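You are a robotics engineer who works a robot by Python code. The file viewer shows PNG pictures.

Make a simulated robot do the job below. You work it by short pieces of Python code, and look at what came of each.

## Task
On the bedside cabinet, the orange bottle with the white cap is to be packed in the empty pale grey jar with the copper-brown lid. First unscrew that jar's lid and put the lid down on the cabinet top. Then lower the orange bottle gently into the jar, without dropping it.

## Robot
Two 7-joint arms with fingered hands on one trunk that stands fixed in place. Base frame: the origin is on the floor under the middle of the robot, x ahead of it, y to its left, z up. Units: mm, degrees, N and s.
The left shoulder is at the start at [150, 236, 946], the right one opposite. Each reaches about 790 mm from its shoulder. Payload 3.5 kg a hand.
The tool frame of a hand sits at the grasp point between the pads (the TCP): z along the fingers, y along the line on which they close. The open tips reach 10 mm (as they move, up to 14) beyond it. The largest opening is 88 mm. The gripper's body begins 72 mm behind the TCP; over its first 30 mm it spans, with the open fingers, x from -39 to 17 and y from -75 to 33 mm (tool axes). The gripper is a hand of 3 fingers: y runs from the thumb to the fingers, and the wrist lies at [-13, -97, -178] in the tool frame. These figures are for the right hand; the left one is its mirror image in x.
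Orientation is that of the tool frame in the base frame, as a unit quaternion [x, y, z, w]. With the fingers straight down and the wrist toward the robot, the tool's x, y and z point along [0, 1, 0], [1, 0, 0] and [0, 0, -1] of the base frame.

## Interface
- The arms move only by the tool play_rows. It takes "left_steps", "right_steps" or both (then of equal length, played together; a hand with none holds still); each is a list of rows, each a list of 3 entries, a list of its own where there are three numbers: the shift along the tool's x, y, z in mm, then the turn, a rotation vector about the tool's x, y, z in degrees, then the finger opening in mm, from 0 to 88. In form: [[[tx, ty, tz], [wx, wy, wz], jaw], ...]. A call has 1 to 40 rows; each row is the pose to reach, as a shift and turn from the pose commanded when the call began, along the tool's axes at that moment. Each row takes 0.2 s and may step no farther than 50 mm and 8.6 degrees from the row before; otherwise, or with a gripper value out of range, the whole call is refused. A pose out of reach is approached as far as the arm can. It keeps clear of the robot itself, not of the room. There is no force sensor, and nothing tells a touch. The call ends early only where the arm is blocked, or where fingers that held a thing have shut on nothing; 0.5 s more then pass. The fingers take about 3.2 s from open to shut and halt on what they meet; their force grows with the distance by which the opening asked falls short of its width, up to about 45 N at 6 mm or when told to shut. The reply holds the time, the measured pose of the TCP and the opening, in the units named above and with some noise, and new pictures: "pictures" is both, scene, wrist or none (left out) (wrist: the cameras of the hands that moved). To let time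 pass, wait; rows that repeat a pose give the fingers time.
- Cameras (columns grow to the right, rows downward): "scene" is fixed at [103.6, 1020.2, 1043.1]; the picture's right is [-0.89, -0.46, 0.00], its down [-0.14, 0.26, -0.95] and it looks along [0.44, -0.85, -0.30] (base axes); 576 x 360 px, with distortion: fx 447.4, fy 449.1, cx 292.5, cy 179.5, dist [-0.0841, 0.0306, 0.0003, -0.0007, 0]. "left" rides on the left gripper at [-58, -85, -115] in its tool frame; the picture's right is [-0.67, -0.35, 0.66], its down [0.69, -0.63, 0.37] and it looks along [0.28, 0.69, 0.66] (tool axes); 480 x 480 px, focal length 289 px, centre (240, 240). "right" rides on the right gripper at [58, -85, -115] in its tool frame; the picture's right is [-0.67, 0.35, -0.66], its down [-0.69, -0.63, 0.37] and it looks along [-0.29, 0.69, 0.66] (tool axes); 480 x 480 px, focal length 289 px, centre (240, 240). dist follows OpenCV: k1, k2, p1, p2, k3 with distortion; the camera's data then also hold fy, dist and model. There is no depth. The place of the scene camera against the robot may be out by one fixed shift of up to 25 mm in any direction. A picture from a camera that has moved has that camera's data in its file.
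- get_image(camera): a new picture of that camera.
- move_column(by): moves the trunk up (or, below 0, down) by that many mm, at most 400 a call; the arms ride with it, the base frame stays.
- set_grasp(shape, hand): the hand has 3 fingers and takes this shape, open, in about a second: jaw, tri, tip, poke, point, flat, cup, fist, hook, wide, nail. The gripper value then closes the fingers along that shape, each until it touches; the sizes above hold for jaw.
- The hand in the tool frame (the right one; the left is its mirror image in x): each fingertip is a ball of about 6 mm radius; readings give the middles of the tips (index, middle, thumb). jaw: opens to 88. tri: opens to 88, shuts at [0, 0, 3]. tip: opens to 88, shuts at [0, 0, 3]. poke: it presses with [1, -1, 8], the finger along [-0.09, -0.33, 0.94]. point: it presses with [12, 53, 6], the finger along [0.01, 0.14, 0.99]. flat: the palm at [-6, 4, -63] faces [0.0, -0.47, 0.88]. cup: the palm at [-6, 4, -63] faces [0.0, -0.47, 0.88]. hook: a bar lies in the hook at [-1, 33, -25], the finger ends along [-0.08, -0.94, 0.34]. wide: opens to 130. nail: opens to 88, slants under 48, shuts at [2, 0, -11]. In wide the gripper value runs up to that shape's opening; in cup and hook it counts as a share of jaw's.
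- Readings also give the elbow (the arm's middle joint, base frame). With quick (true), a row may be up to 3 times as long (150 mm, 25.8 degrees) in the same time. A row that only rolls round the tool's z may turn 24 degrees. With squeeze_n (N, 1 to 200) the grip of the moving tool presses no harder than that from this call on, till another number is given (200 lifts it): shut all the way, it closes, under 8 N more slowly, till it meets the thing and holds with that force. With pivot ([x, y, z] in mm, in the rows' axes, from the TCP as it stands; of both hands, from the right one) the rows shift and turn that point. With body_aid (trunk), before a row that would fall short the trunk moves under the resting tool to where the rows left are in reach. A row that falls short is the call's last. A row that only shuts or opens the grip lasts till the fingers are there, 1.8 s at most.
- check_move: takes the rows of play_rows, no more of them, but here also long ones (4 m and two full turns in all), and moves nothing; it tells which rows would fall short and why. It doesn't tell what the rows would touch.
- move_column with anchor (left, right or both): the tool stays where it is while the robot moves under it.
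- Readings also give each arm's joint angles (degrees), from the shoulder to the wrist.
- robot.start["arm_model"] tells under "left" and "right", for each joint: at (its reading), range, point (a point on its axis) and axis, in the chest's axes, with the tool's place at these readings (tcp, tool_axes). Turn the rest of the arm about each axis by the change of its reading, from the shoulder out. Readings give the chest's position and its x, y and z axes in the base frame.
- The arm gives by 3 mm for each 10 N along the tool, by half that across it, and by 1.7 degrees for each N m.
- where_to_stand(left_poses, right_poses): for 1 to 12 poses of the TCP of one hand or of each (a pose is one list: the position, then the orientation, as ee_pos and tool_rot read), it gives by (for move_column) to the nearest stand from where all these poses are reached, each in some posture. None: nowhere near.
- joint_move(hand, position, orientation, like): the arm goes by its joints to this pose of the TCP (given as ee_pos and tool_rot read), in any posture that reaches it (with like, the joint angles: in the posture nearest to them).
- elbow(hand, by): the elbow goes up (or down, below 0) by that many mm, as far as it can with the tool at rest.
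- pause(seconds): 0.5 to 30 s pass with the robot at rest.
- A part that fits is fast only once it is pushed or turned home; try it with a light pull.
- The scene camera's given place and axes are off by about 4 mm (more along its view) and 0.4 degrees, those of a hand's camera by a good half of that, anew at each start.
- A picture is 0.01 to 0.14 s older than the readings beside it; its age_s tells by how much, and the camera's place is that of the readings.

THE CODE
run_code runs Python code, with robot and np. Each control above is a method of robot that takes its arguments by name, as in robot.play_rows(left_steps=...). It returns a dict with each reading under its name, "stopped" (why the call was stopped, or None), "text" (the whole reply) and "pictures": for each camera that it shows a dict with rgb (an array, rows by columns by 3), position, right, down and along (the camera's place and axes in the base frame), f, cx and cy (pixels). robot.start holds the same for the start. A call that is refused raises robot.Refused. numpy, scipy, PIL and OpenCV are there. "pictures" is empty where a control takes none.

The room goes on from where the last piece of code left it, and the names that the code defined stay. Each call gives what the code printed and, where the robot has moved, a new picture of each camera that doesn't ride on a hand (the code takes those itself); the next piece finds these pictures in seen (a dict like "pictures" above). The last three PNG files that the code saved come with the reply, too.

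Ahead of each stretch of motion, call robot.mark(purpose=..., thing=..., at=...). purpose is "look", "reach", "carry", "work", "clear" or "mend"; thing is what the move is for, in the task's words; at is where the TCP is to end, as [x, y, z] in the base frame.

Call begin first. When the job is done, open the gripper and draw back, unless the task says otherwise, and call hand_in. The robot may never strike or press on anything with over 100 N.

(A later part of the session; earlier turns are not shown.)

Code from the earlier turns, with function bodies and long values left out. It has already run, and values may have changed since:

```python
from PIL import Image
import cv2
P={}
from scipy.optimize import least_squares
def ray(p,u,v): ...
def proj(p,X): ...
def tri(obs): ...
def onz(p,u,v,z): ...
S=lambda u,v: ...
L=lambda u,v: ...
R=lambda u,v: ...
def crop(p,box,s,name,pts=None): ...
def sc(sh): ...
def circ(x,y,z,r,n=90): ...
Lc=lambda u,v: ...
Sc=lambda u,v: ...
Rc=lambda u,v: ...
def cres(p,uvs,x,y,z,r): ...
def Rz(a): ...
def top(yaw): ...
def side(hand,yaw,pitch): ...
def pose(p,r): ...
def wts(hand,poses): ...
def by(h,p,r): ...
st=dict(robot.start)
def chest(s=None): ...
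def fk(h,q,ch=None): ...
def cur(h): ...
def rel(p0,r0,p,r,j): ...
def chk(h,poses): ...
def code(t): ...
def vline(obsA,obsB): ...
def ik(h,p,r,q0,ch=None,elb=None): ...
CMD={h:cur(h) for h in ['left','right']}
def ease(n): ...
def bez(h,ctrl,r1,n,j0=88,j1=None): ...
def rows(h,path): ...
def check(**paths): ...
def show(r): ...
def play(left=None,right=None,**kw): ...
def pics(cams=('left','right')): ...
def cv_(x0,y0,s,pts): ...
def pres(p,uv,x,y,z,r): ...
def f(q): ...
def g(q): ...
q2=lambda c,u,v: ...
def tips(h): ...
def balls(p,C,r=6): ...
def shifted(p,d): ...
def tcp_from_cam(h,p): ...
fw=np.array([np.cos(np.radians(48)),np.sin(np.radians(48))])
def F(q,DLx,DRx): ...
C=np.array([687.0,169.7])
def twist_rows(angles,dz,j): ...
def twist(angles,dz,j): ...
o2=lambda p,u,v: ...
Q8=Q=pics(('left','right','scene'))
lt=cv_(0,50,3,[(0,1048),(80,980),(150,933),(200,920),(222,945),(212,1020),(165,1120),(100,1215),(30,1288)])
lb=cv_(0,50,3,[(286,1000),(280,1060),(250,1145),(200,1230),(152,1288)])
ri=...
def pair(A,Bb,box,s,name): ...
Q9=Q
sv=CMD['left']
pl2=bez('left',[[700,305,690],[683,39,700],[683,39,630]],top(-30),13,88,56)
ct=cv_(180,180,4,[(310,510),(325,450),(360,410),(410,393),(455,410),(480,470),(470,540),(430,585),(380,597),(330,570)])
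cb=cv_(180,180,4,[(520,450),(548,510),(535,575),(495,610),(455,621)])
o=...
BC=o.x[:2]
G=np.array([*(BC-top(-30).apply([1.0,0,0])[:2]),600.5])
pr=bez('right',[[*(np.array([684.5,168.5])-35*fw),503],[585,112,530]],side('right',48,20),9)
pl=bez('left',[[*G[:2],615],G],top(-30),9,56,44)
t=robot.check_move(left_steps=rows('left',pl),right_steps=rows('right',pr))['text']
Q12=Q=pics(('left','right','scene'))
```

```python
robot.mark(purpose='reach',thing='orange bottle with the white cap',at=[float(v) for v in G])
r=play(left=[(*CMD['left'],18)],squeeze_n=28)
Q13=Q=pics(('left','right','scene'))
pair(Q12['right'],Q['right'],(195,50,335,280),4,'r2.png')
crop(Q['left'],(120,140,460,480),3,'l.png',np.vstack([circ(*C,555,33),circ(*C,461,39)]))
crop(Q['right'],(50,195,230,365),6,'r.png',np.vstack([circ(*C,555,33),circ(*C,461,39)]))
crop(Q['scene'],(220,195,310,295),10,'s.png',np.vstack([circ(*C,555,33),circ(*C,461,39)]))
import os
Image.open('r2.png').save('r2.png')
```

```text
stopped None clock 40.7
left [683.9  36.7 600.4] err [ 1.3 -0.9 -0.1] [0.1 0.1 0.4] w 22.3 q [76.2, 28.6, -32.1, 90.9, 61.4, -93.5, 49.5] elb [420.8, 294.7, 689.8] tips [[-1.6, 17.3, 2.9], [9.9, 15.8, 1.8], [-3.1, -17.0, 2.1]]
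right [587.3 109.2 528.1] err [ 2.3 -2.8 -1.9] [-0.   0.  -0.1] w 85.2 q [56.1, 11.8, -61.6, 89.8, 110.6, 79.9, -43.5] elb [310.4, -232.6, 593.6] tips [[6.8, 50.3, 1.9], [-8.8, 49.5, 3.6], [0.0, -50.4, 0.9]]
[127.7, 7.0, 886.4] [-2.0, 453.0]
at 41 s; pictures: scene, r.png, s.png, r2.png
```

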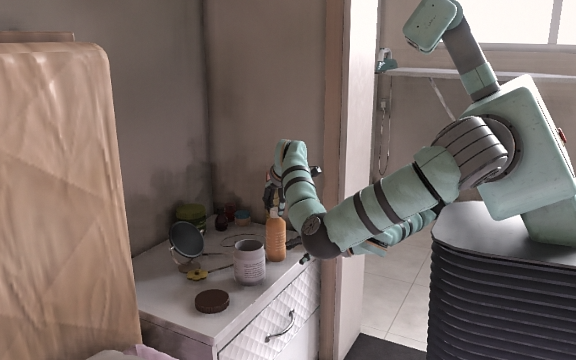

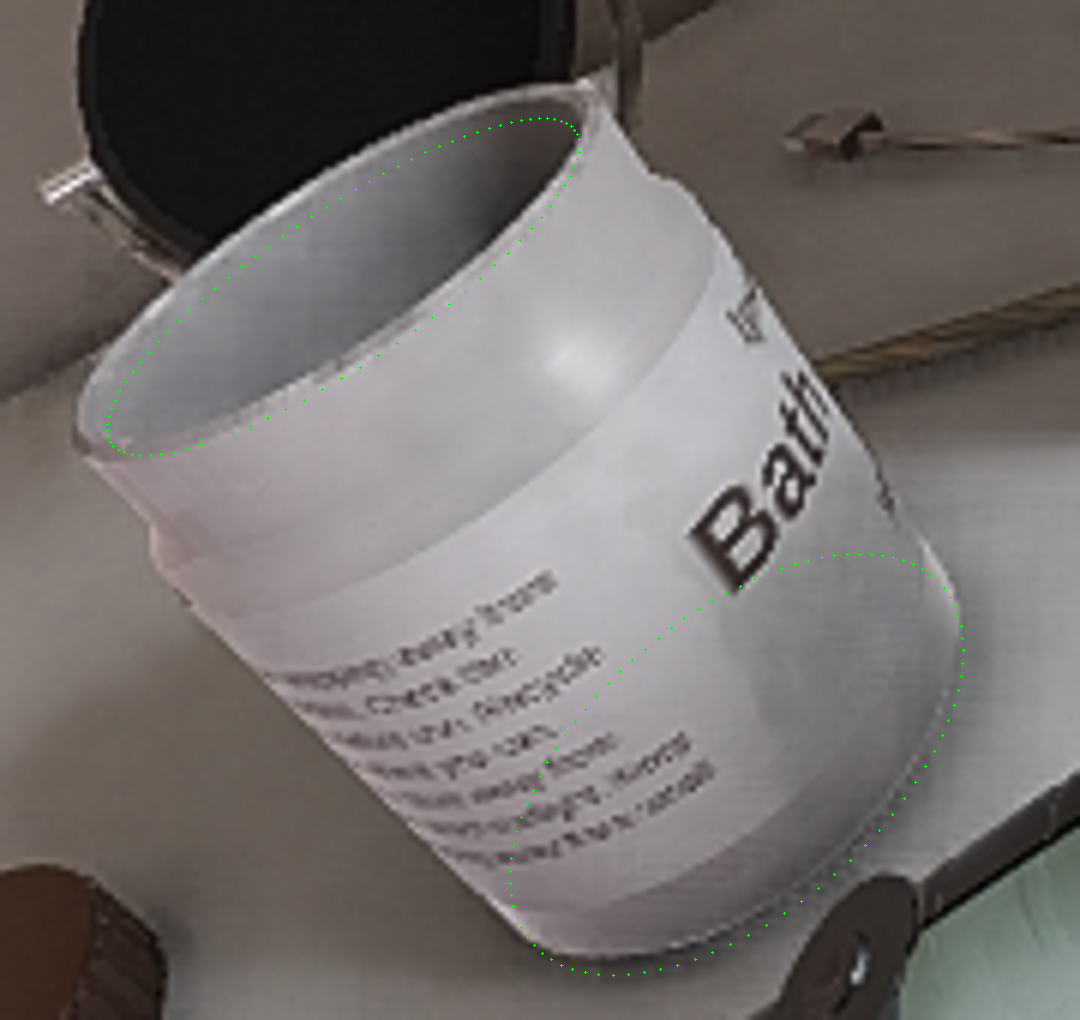

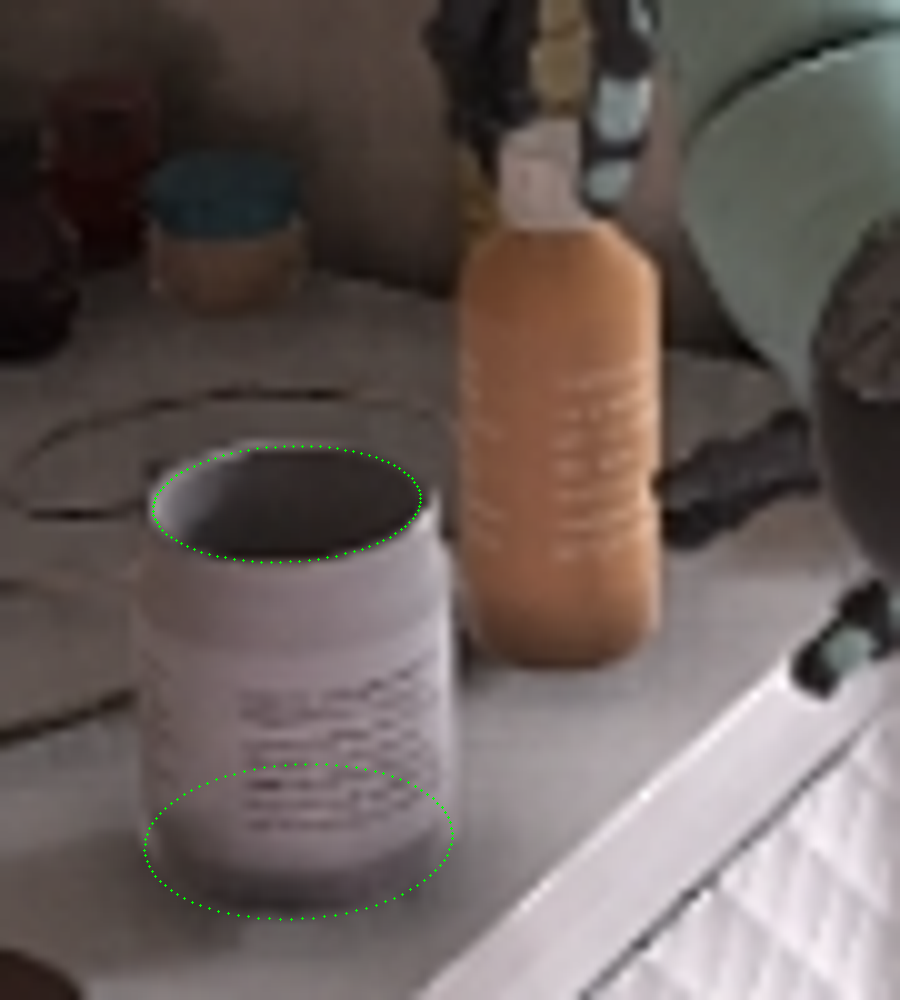

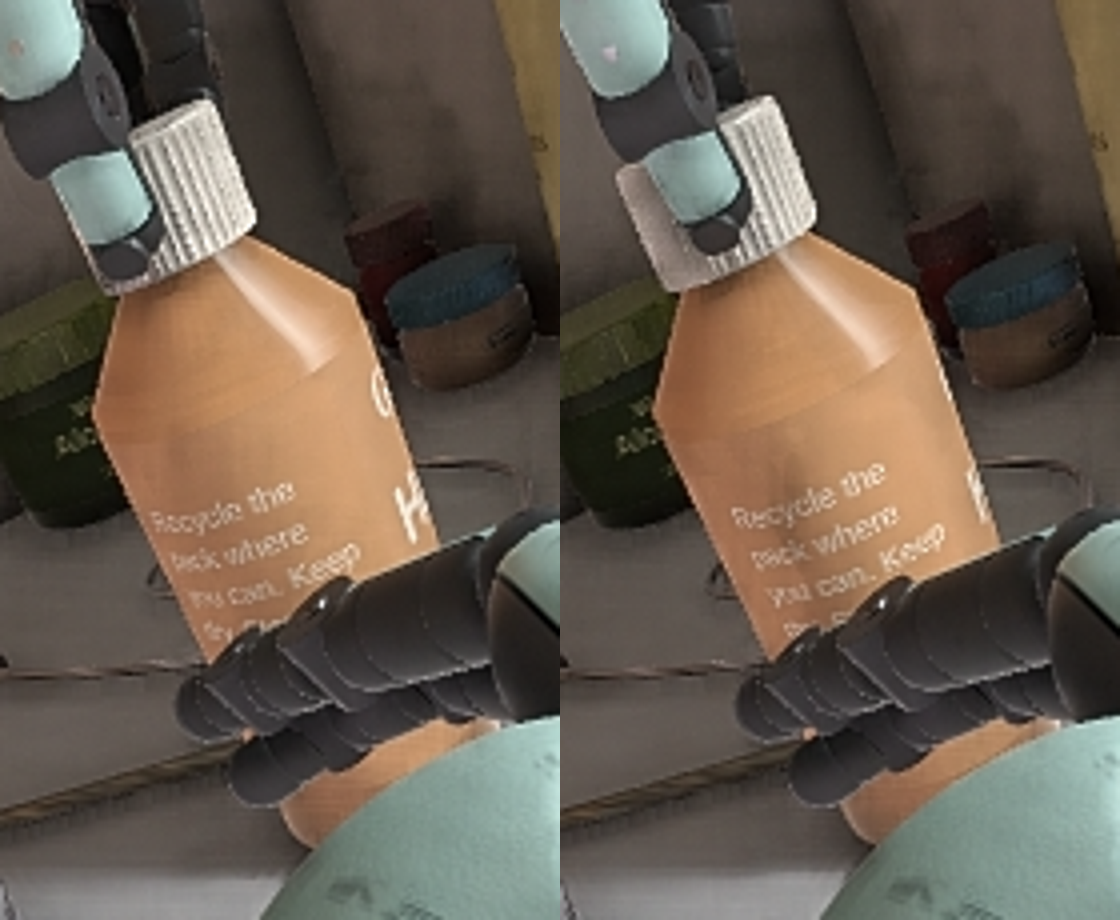

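```python
T_=np.array([686.5,169.5,709.])
pl=[(G+[0,0,z],top(-30),18) for z in (3,10,22,38)]
sv=CMD['left'];CMD['left']=(pl[-1][0],pl[-1][1])
pl+=bez('left',[[*G[:2],745],[T_[0],T_[1]-10,735],T_],top(-30),12,18);CMD['left']=sv
A=np.array([p for p,_,_ in pl]);print(A)
assert all(A[A[:,1]>90,2]>707)
t=robot.check_move(left_steps=rows('left',pl))['text'];print(t)
if 'every row' in t:
    robot.mark(purpose='carry',thing='orange bottle with the white cap',at=[686.5,169.5,604])
    r=play(left=pl)
Q14=Q=pics(('left','right','scene'))
pts=np.vstack([circ(687,170.3,555,34),circ(687,170.3,461+108.5,27),circ(687,170.3,607.5+108.5,14.7)])
crop(Q['left'],(200,220,440,420),4,'l.png',pts)
crop(Q['right'],(0,60,230,365),4,'r.png')
crop(Q['scene'],(210,160,300,295),8,'s.png',pts)
```

```text
[[682.6  37.6 603.5]
 [682.6  37.6 610.5]
 [682.6  37.6 622.5]
 [682.6  37.6 638.5]
 [682.7  38.5 653.7]
 [682.8  42.2 671.2]
 [683.   50.1 688.9]
 [683.4  62.9 704.4]
 [684.   80.  716.2]
 [684.6  99.8 723.4]
 [685.2 119.9 726.1]
 [685.7 138.  725.2]
 [686.1 152.2 721.8]
 [686.4 161.8 717.3]
 [686.5 167.2 712.8]
 [686.5 169.5 709. ]]
every row is in reach
left fingertips at the last pose, as now bent (base frame): [[702.0, 161.0, 706.0], [705.0, 170.0, 707.0], [670.0, 175.0, 707.0]]
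stopped None clock 44.4
left [685.1 170.5 709.3] err [-1.4  1.   0.3] [0.1 0.1 0.4] w 19.9 q [77.1, 45.9, -16.9, 99.7, 86.6, -108.3, 47.6] elb [420.5, 373.8, 739.7] tips [[-5.8, 17.2, 4.7], [9.4, 15.1, 3.2], [1.3, -18.3, 2.4]]
right [587.3 109.2 528. ] err [ 2.3 -2.8 -2. ] [-0.   0.  -0.1] w 85.2 q [56.1, 11.9, -61.6, 90.0, 110.6, 80.0, -43.6] elb [311.6, -233.1, 595.8] tips [[6.8, 50.3, 1.9], [-8.8, 49.5, 3.6], [0.0, -50.4, 0.9]]
[127.3, 7.9, 885.2] [-2.0, 453.0]
at 44 s; pictures: scene, l.png, r.png, s.png
```

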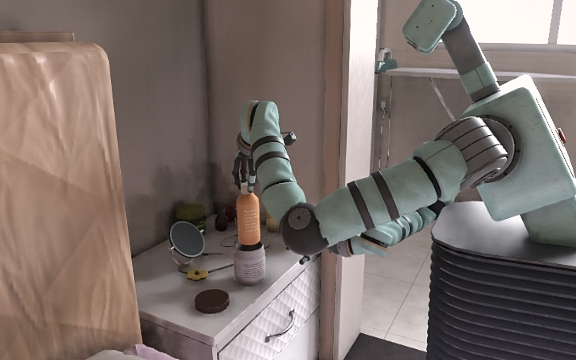

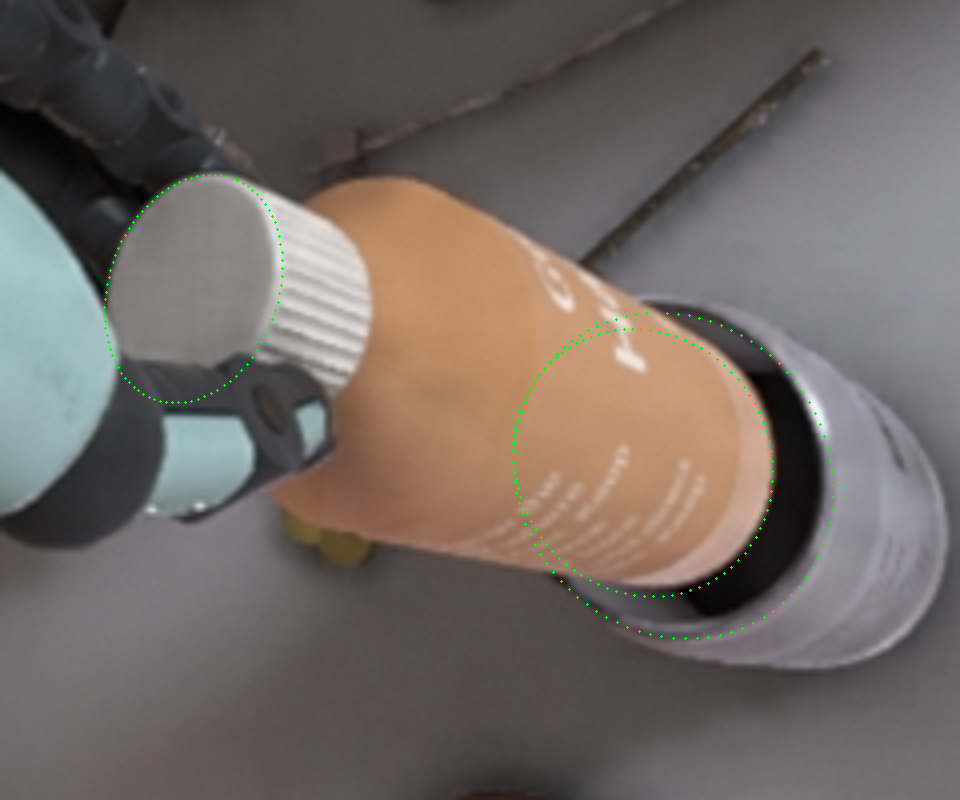

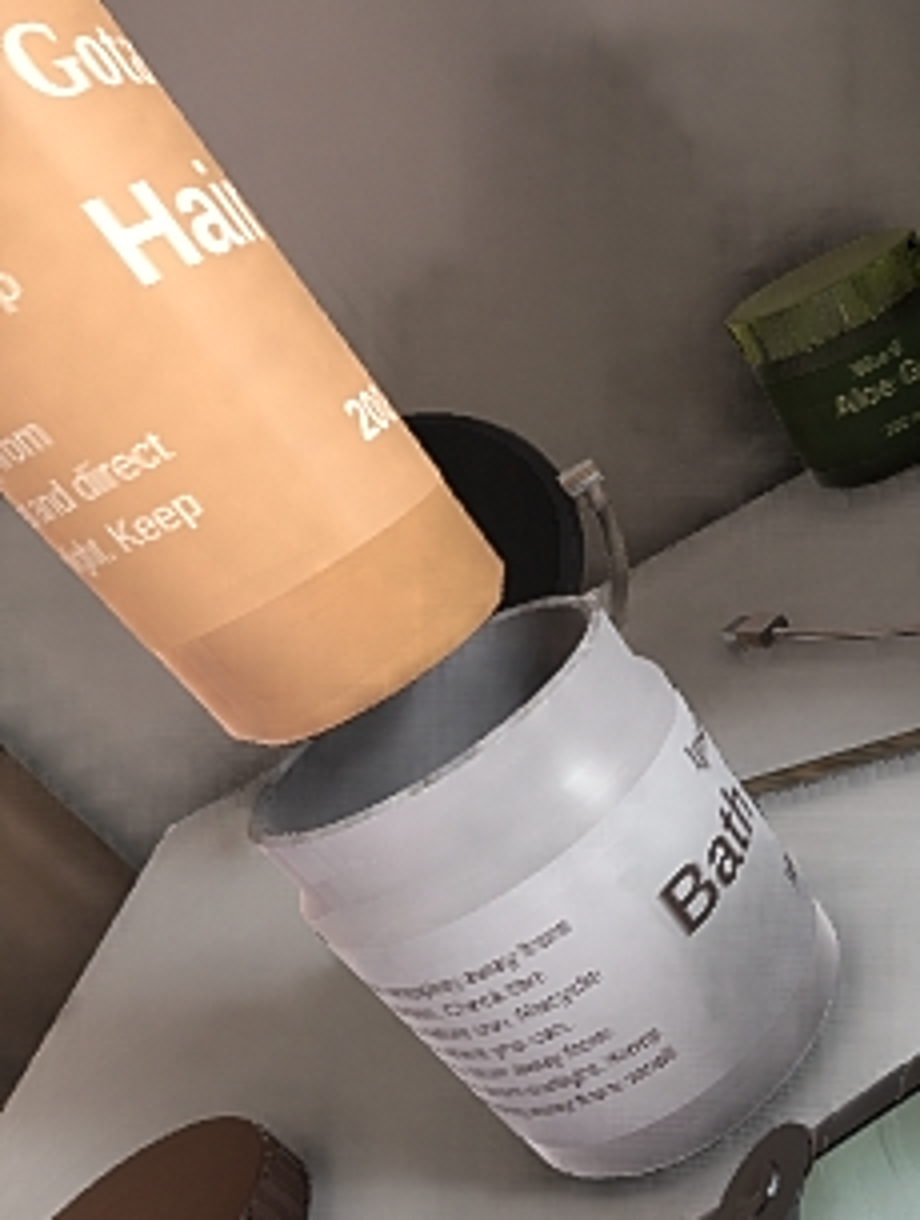

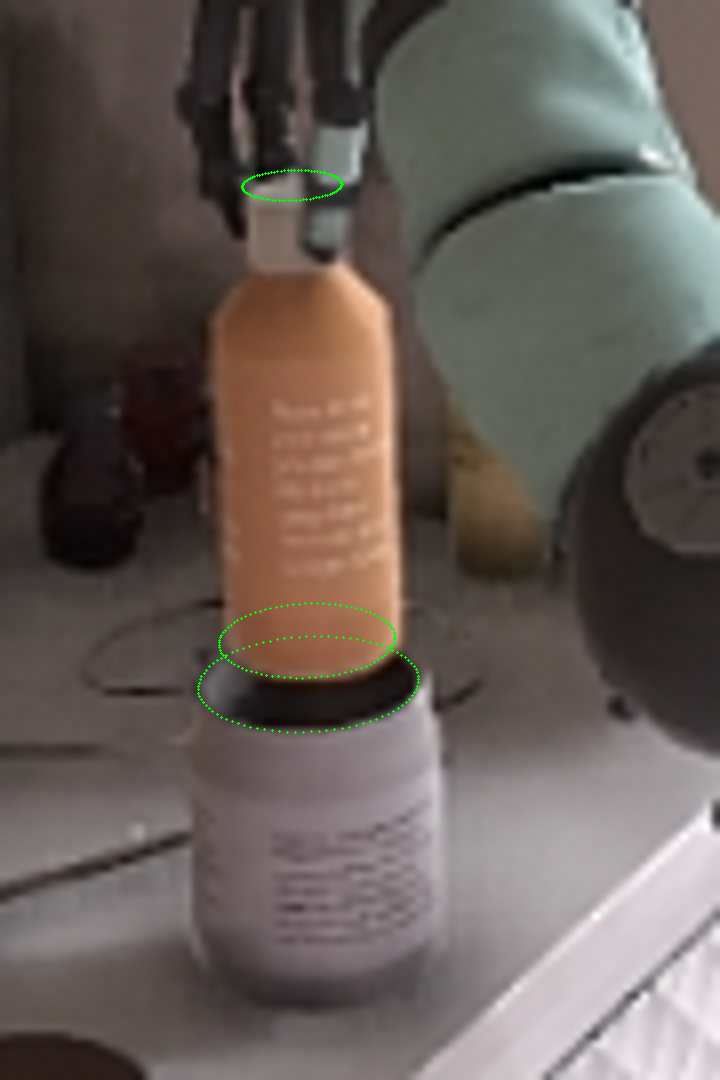

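```python
robot.mark(purpose='carry',thing='orange bottle with the white cap',at=[687.5,169.3,603])
zs=[704,697,688,677,664,651,639,628,619,613,609,606,604,602.5]
r=play(left=[(np.array([687.5,169.3,z]),top(-30),18) for z in zs])
Q15=Q=pics(('left','right','scene'))
print(tcp_from_cam('left',Q['left']),tcp_from_cam('left',Q13['left']))
pair(Q14['left'],Q['left'],(210,240,350,380),4,'l.png')
crop(Q['right'],(0,110,230,365),4,'r.png')
crop(Q['scene'],(210,180,300,295),8,'s.png')
def shift(a,b,box):
    g=lambda p:cv2.cvtColor(p['rgb'],cv2.COLOR_RGB2GRAY)[box[1]:box[3],box[0]:box[2]].astype(np.float32)
    return cv2.findTransformECC(g(a),g(b),np.eye(2,3,dtype=np.float32),cv2.MOTION_TRANSLATION)[1][:,2]
print(shift(Q13['left'],Q14['left'],(235,268,300,308)),shift(Q14['left'],Q15['left'],(235,268,300,308)))
```

```text
stopped None clock 47.5
left [687.7 170.5 604.3] err [0.2 1.2 1.8] [ 0.1 -0.1  0.4] w 20.2 q [65.6, 39.8, -17.3, 96.2, 71.1, -93.7, 35.2] elb [382.0, 364.8, 684.8] tips [[-6.1, 16.7, 2.3], [9.4, 15.1, 3.2], [-0.2, -19.2, 3.3]]
right [586.8 109.1 528.4] err [ 1.8 -2.9 -1.6] [-0.   0.  -0.1] w 85.2 q [56.1, 11.8, -61.7, 89.6, 110.6, 79.8, -43.3] elb [314.5, -232.6, 596.0] tips [[6.8, 50.3, 1.9], [-8.8, 49.5, 3.6], [0.0, -50.4, 0.9]]
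[127.5, 9.5, 887.9] [-2.0, 453.0]
[687.1 169.5 605.3] [683.4  36.9 601.8]
[ 2.  -0.5] [-0.2 -0.8]
at 48 s; pictures: scene, l.png, r.png, s.png
```

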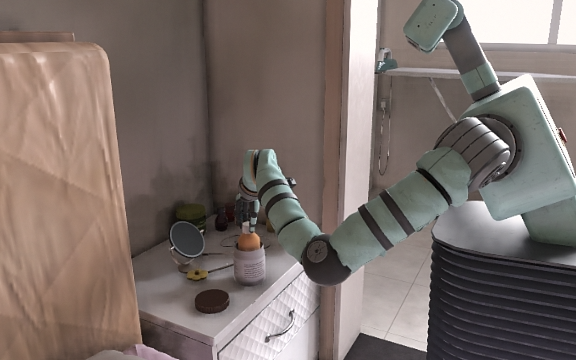

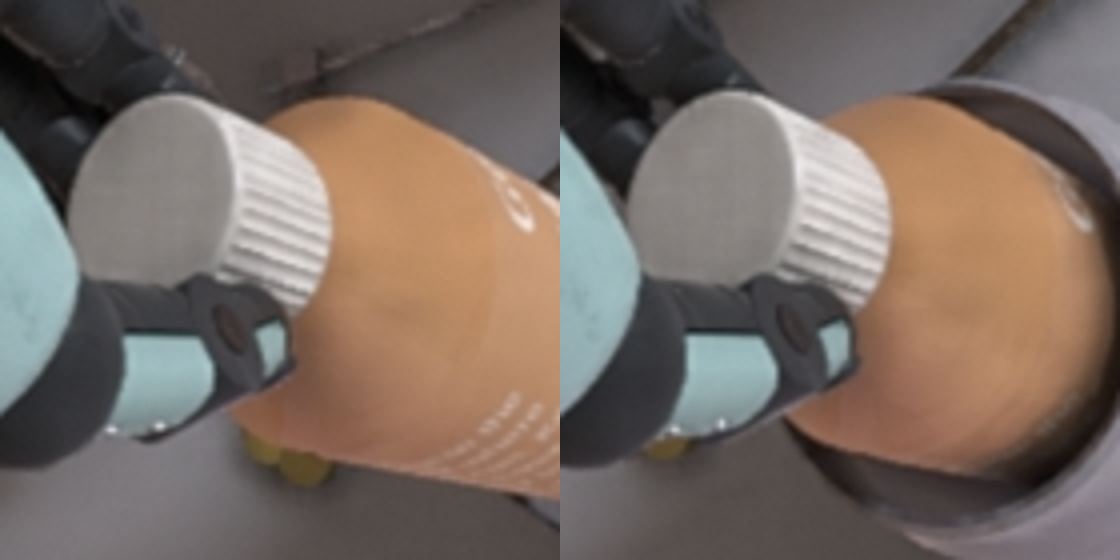

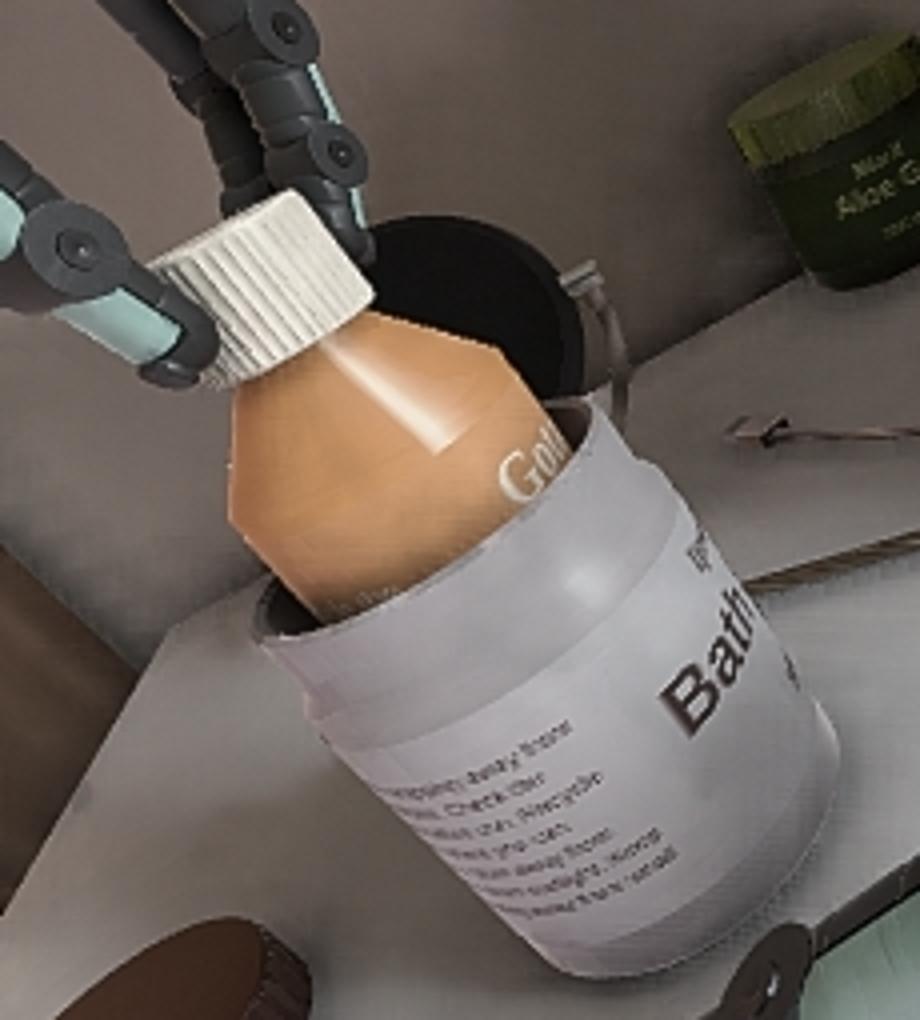

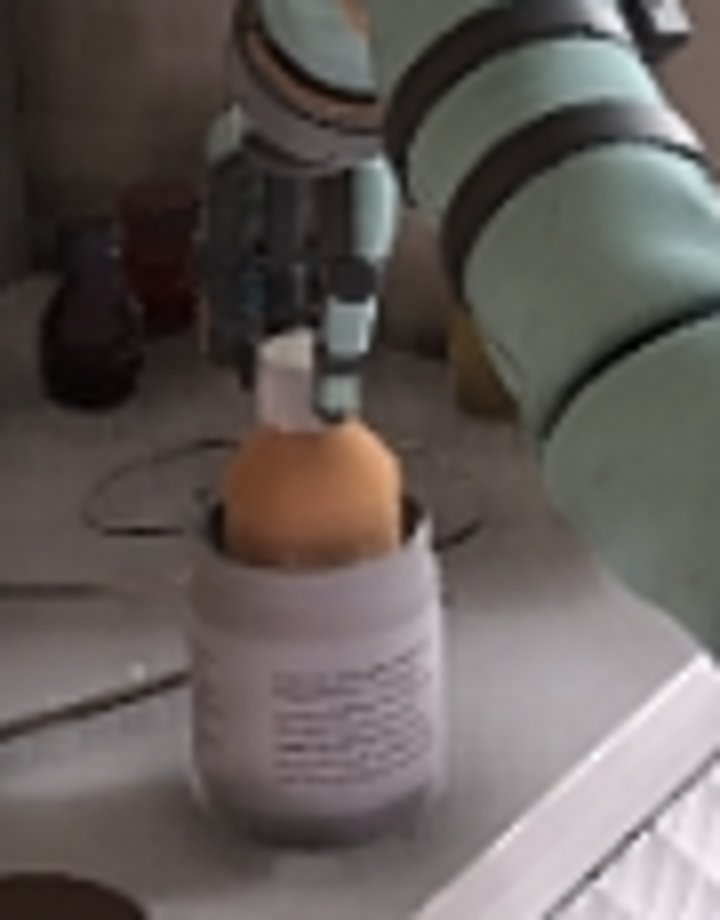

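```python
pE=np.array([687.5,169.3,600.8])
robot.mark(purpose='carry',thing='orange bottle with the white cap',at=[float(v) for v in pE])
r=play(left=[(pE,top(-30),18)])
Q16=pics(('left','right'))
box=(85,160,160,240)
print('last push moved bottle by px',shift(Q15['right'],Q16['right'],box))
robot.mark(purpose='clear',thing='orange bottle with the white cap',at=[630,215,720])
r=play(left=[(pE,top(-30),56)])
Q17=pics(('left','right'))
pl=[(pE+[0,0,z],top(-30),j) for z,j in ((7,60),(20,64))]
sv=CMD['left'];CMD['left']=(pl[-1][0],pl[-1][1])
pl+=bez('left',[[687.5,169.3,690],[630,215,720]],top(-30),7,64,88);CMD['left']=sv
t=robot.check_move(left_steps=rows('left',pl))['text'];print(t)
if 'every row' in t and st['left_grip_width']>42: r=play(left=pl)
Q18=Q=pics(('left','right','scene'))
pair(Q16['right'],Q['right'],(0,120,230,400),2,'r.png')
crop(Q['left'],(0,0,480,480),2,'l.png')
pair(P['scene'],Q['scene'],(150,160,320,330),4,'s.png')
```

```text
stopped None clock 48.1
left [685.1 170.3 604.3] err [-2.4  1.   3.5] [ 0.1 -0.1  0.4] w 20.2 q [65.5, 39.8, -17.3, 96.2, 71.0, -93.5, 35.1] elb [383.4, 366.4, 680.4] tips [[-6.1, 16.7, 2.3], [9.4, 15.1, 3.2], [-0.2, -19.2, 3.3]]
right [586.8 109.1 528.2] err [ 1.8 -2.9 -1.8] [-0.   0.  -0.1] w 85.2 q [56.1, 11.8, -61.7, 89.6, 110.7, 79.8, -43.3] elb [314.7, -232.1, 596.3] tips [[6.8, 50.3, 1.9], [-8.8, 49.5, 3.6], [0.0, -50.4, 0.9]]
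[127.3, 9.4, 887.8] [-2.0, 453.0]
last push moved bottle by px [-0.2 -0.3]
stopped None clock 49.6
left [686.6 169.7 601.3] err [-0.9  0.4  0.5] [0.1 0.1 0.4] w 56.9 q [65.3, 39.8, -17.3, 96.2, 70.8, -93.3, 34.9] elb [381.5, 365.8, 681.9] tips [[-5.2, 33.7, 3.8], [9.0, 33.8, 2.8], [-0.6, -34.8, 3.2]]
right [587.3 109.2 528.2] err [ 2.3 -2.8 -1.8] [-0.   0.  -0.1] w 85.2 q [56.1, 11.9, -61.6, 89.8, 110.6, 79.9, -43.5] elb [312.2, -237.1, 595.6] tips [[6.8, 50.3, 1.9], [-8.8, 49.5, 3.6], [0.0, -50.4, 0.9]]
[126.7, 9.3, 887.5] [-2.0, 453.0]
every row is in reach
left fingertips at the last pose, as now bent (base frame): [[657.0, 193.0, 716.0], [664.0, 206.0, 718.0], [599.0, 232.0, 718.0]]
stopped None clock 51.9
left [631.3 215.6 719.9] err [ 1.3  0.6 -0.1] [ 0.2 -0.1  0.4] w 87.0 q [68.1, 56.1, -10.7, 112.7, 95.2, -109.7, 51.7] elb [377.7, 431.6, 746.8] tips [[-5.1, 44.6, 3.9], [8.4, 50.3, 2.3], [0.2, -51.1, 1.2]]
right [587.3 109.1 527.9] err [ 2.3 -2.9 -2.1] [-0.   0.  -0.1] w 85.2 q [56.1, 11.9, -61.6, 89.7, 110.7, 79.8, -43.4] elb [312.2, -237.1, 595.6] tips [[6.8, 50.3, 1.9], [-8.8, 49.5, 3.6], [0.0, -50.4, 0.9]]
[126.6, 9.4, 887.5] [-2.0, 453.0]
at 52 s; pictures: scene, r.png, l.png, s.png
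```

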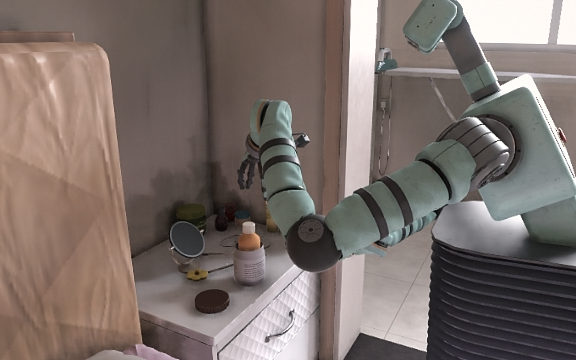

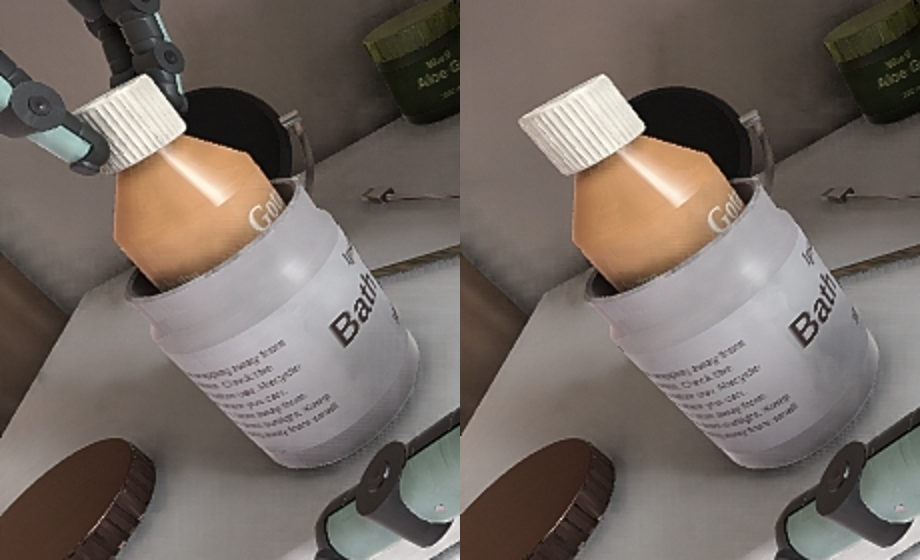

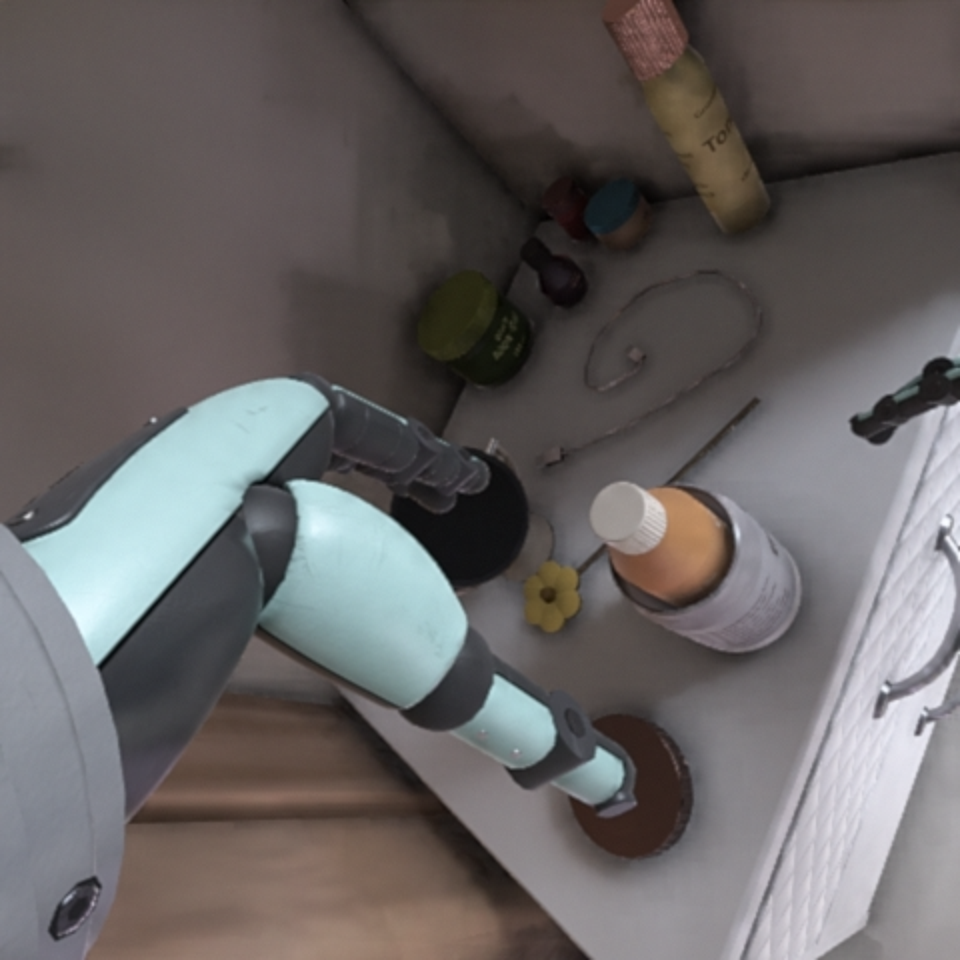

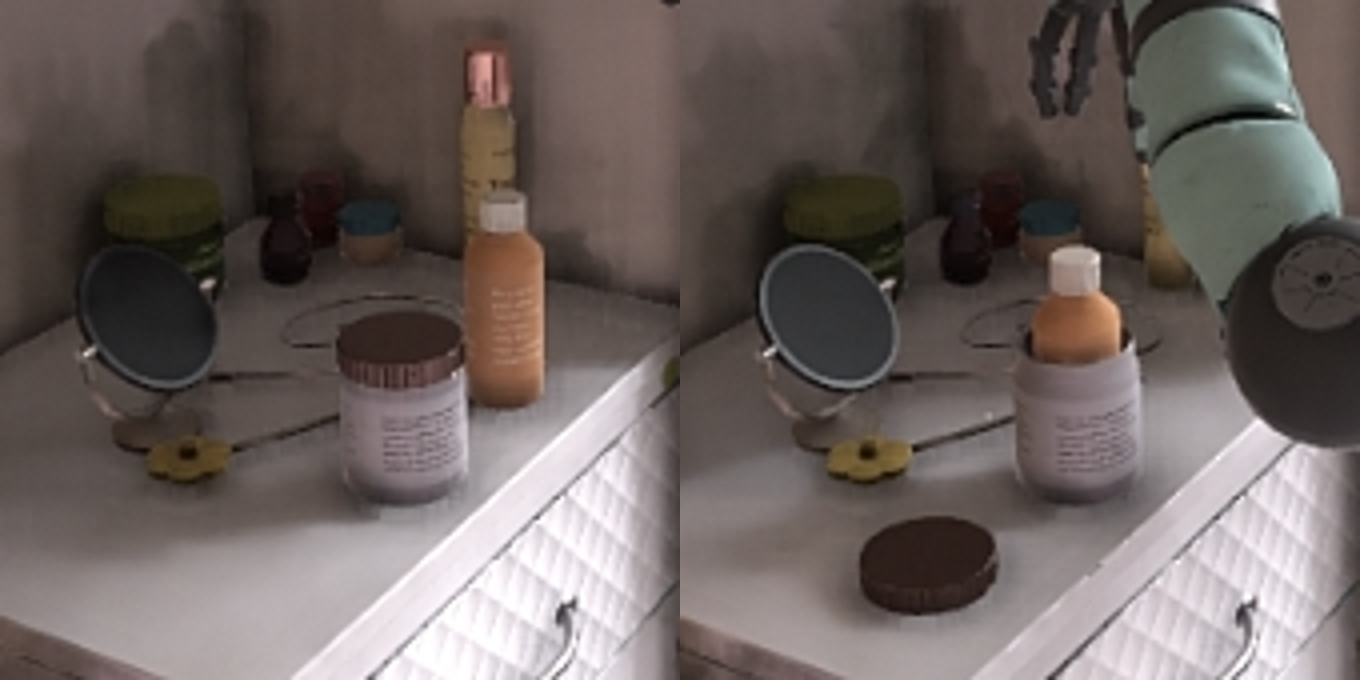

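Request:
hand_in()

```text
Handed in.
```

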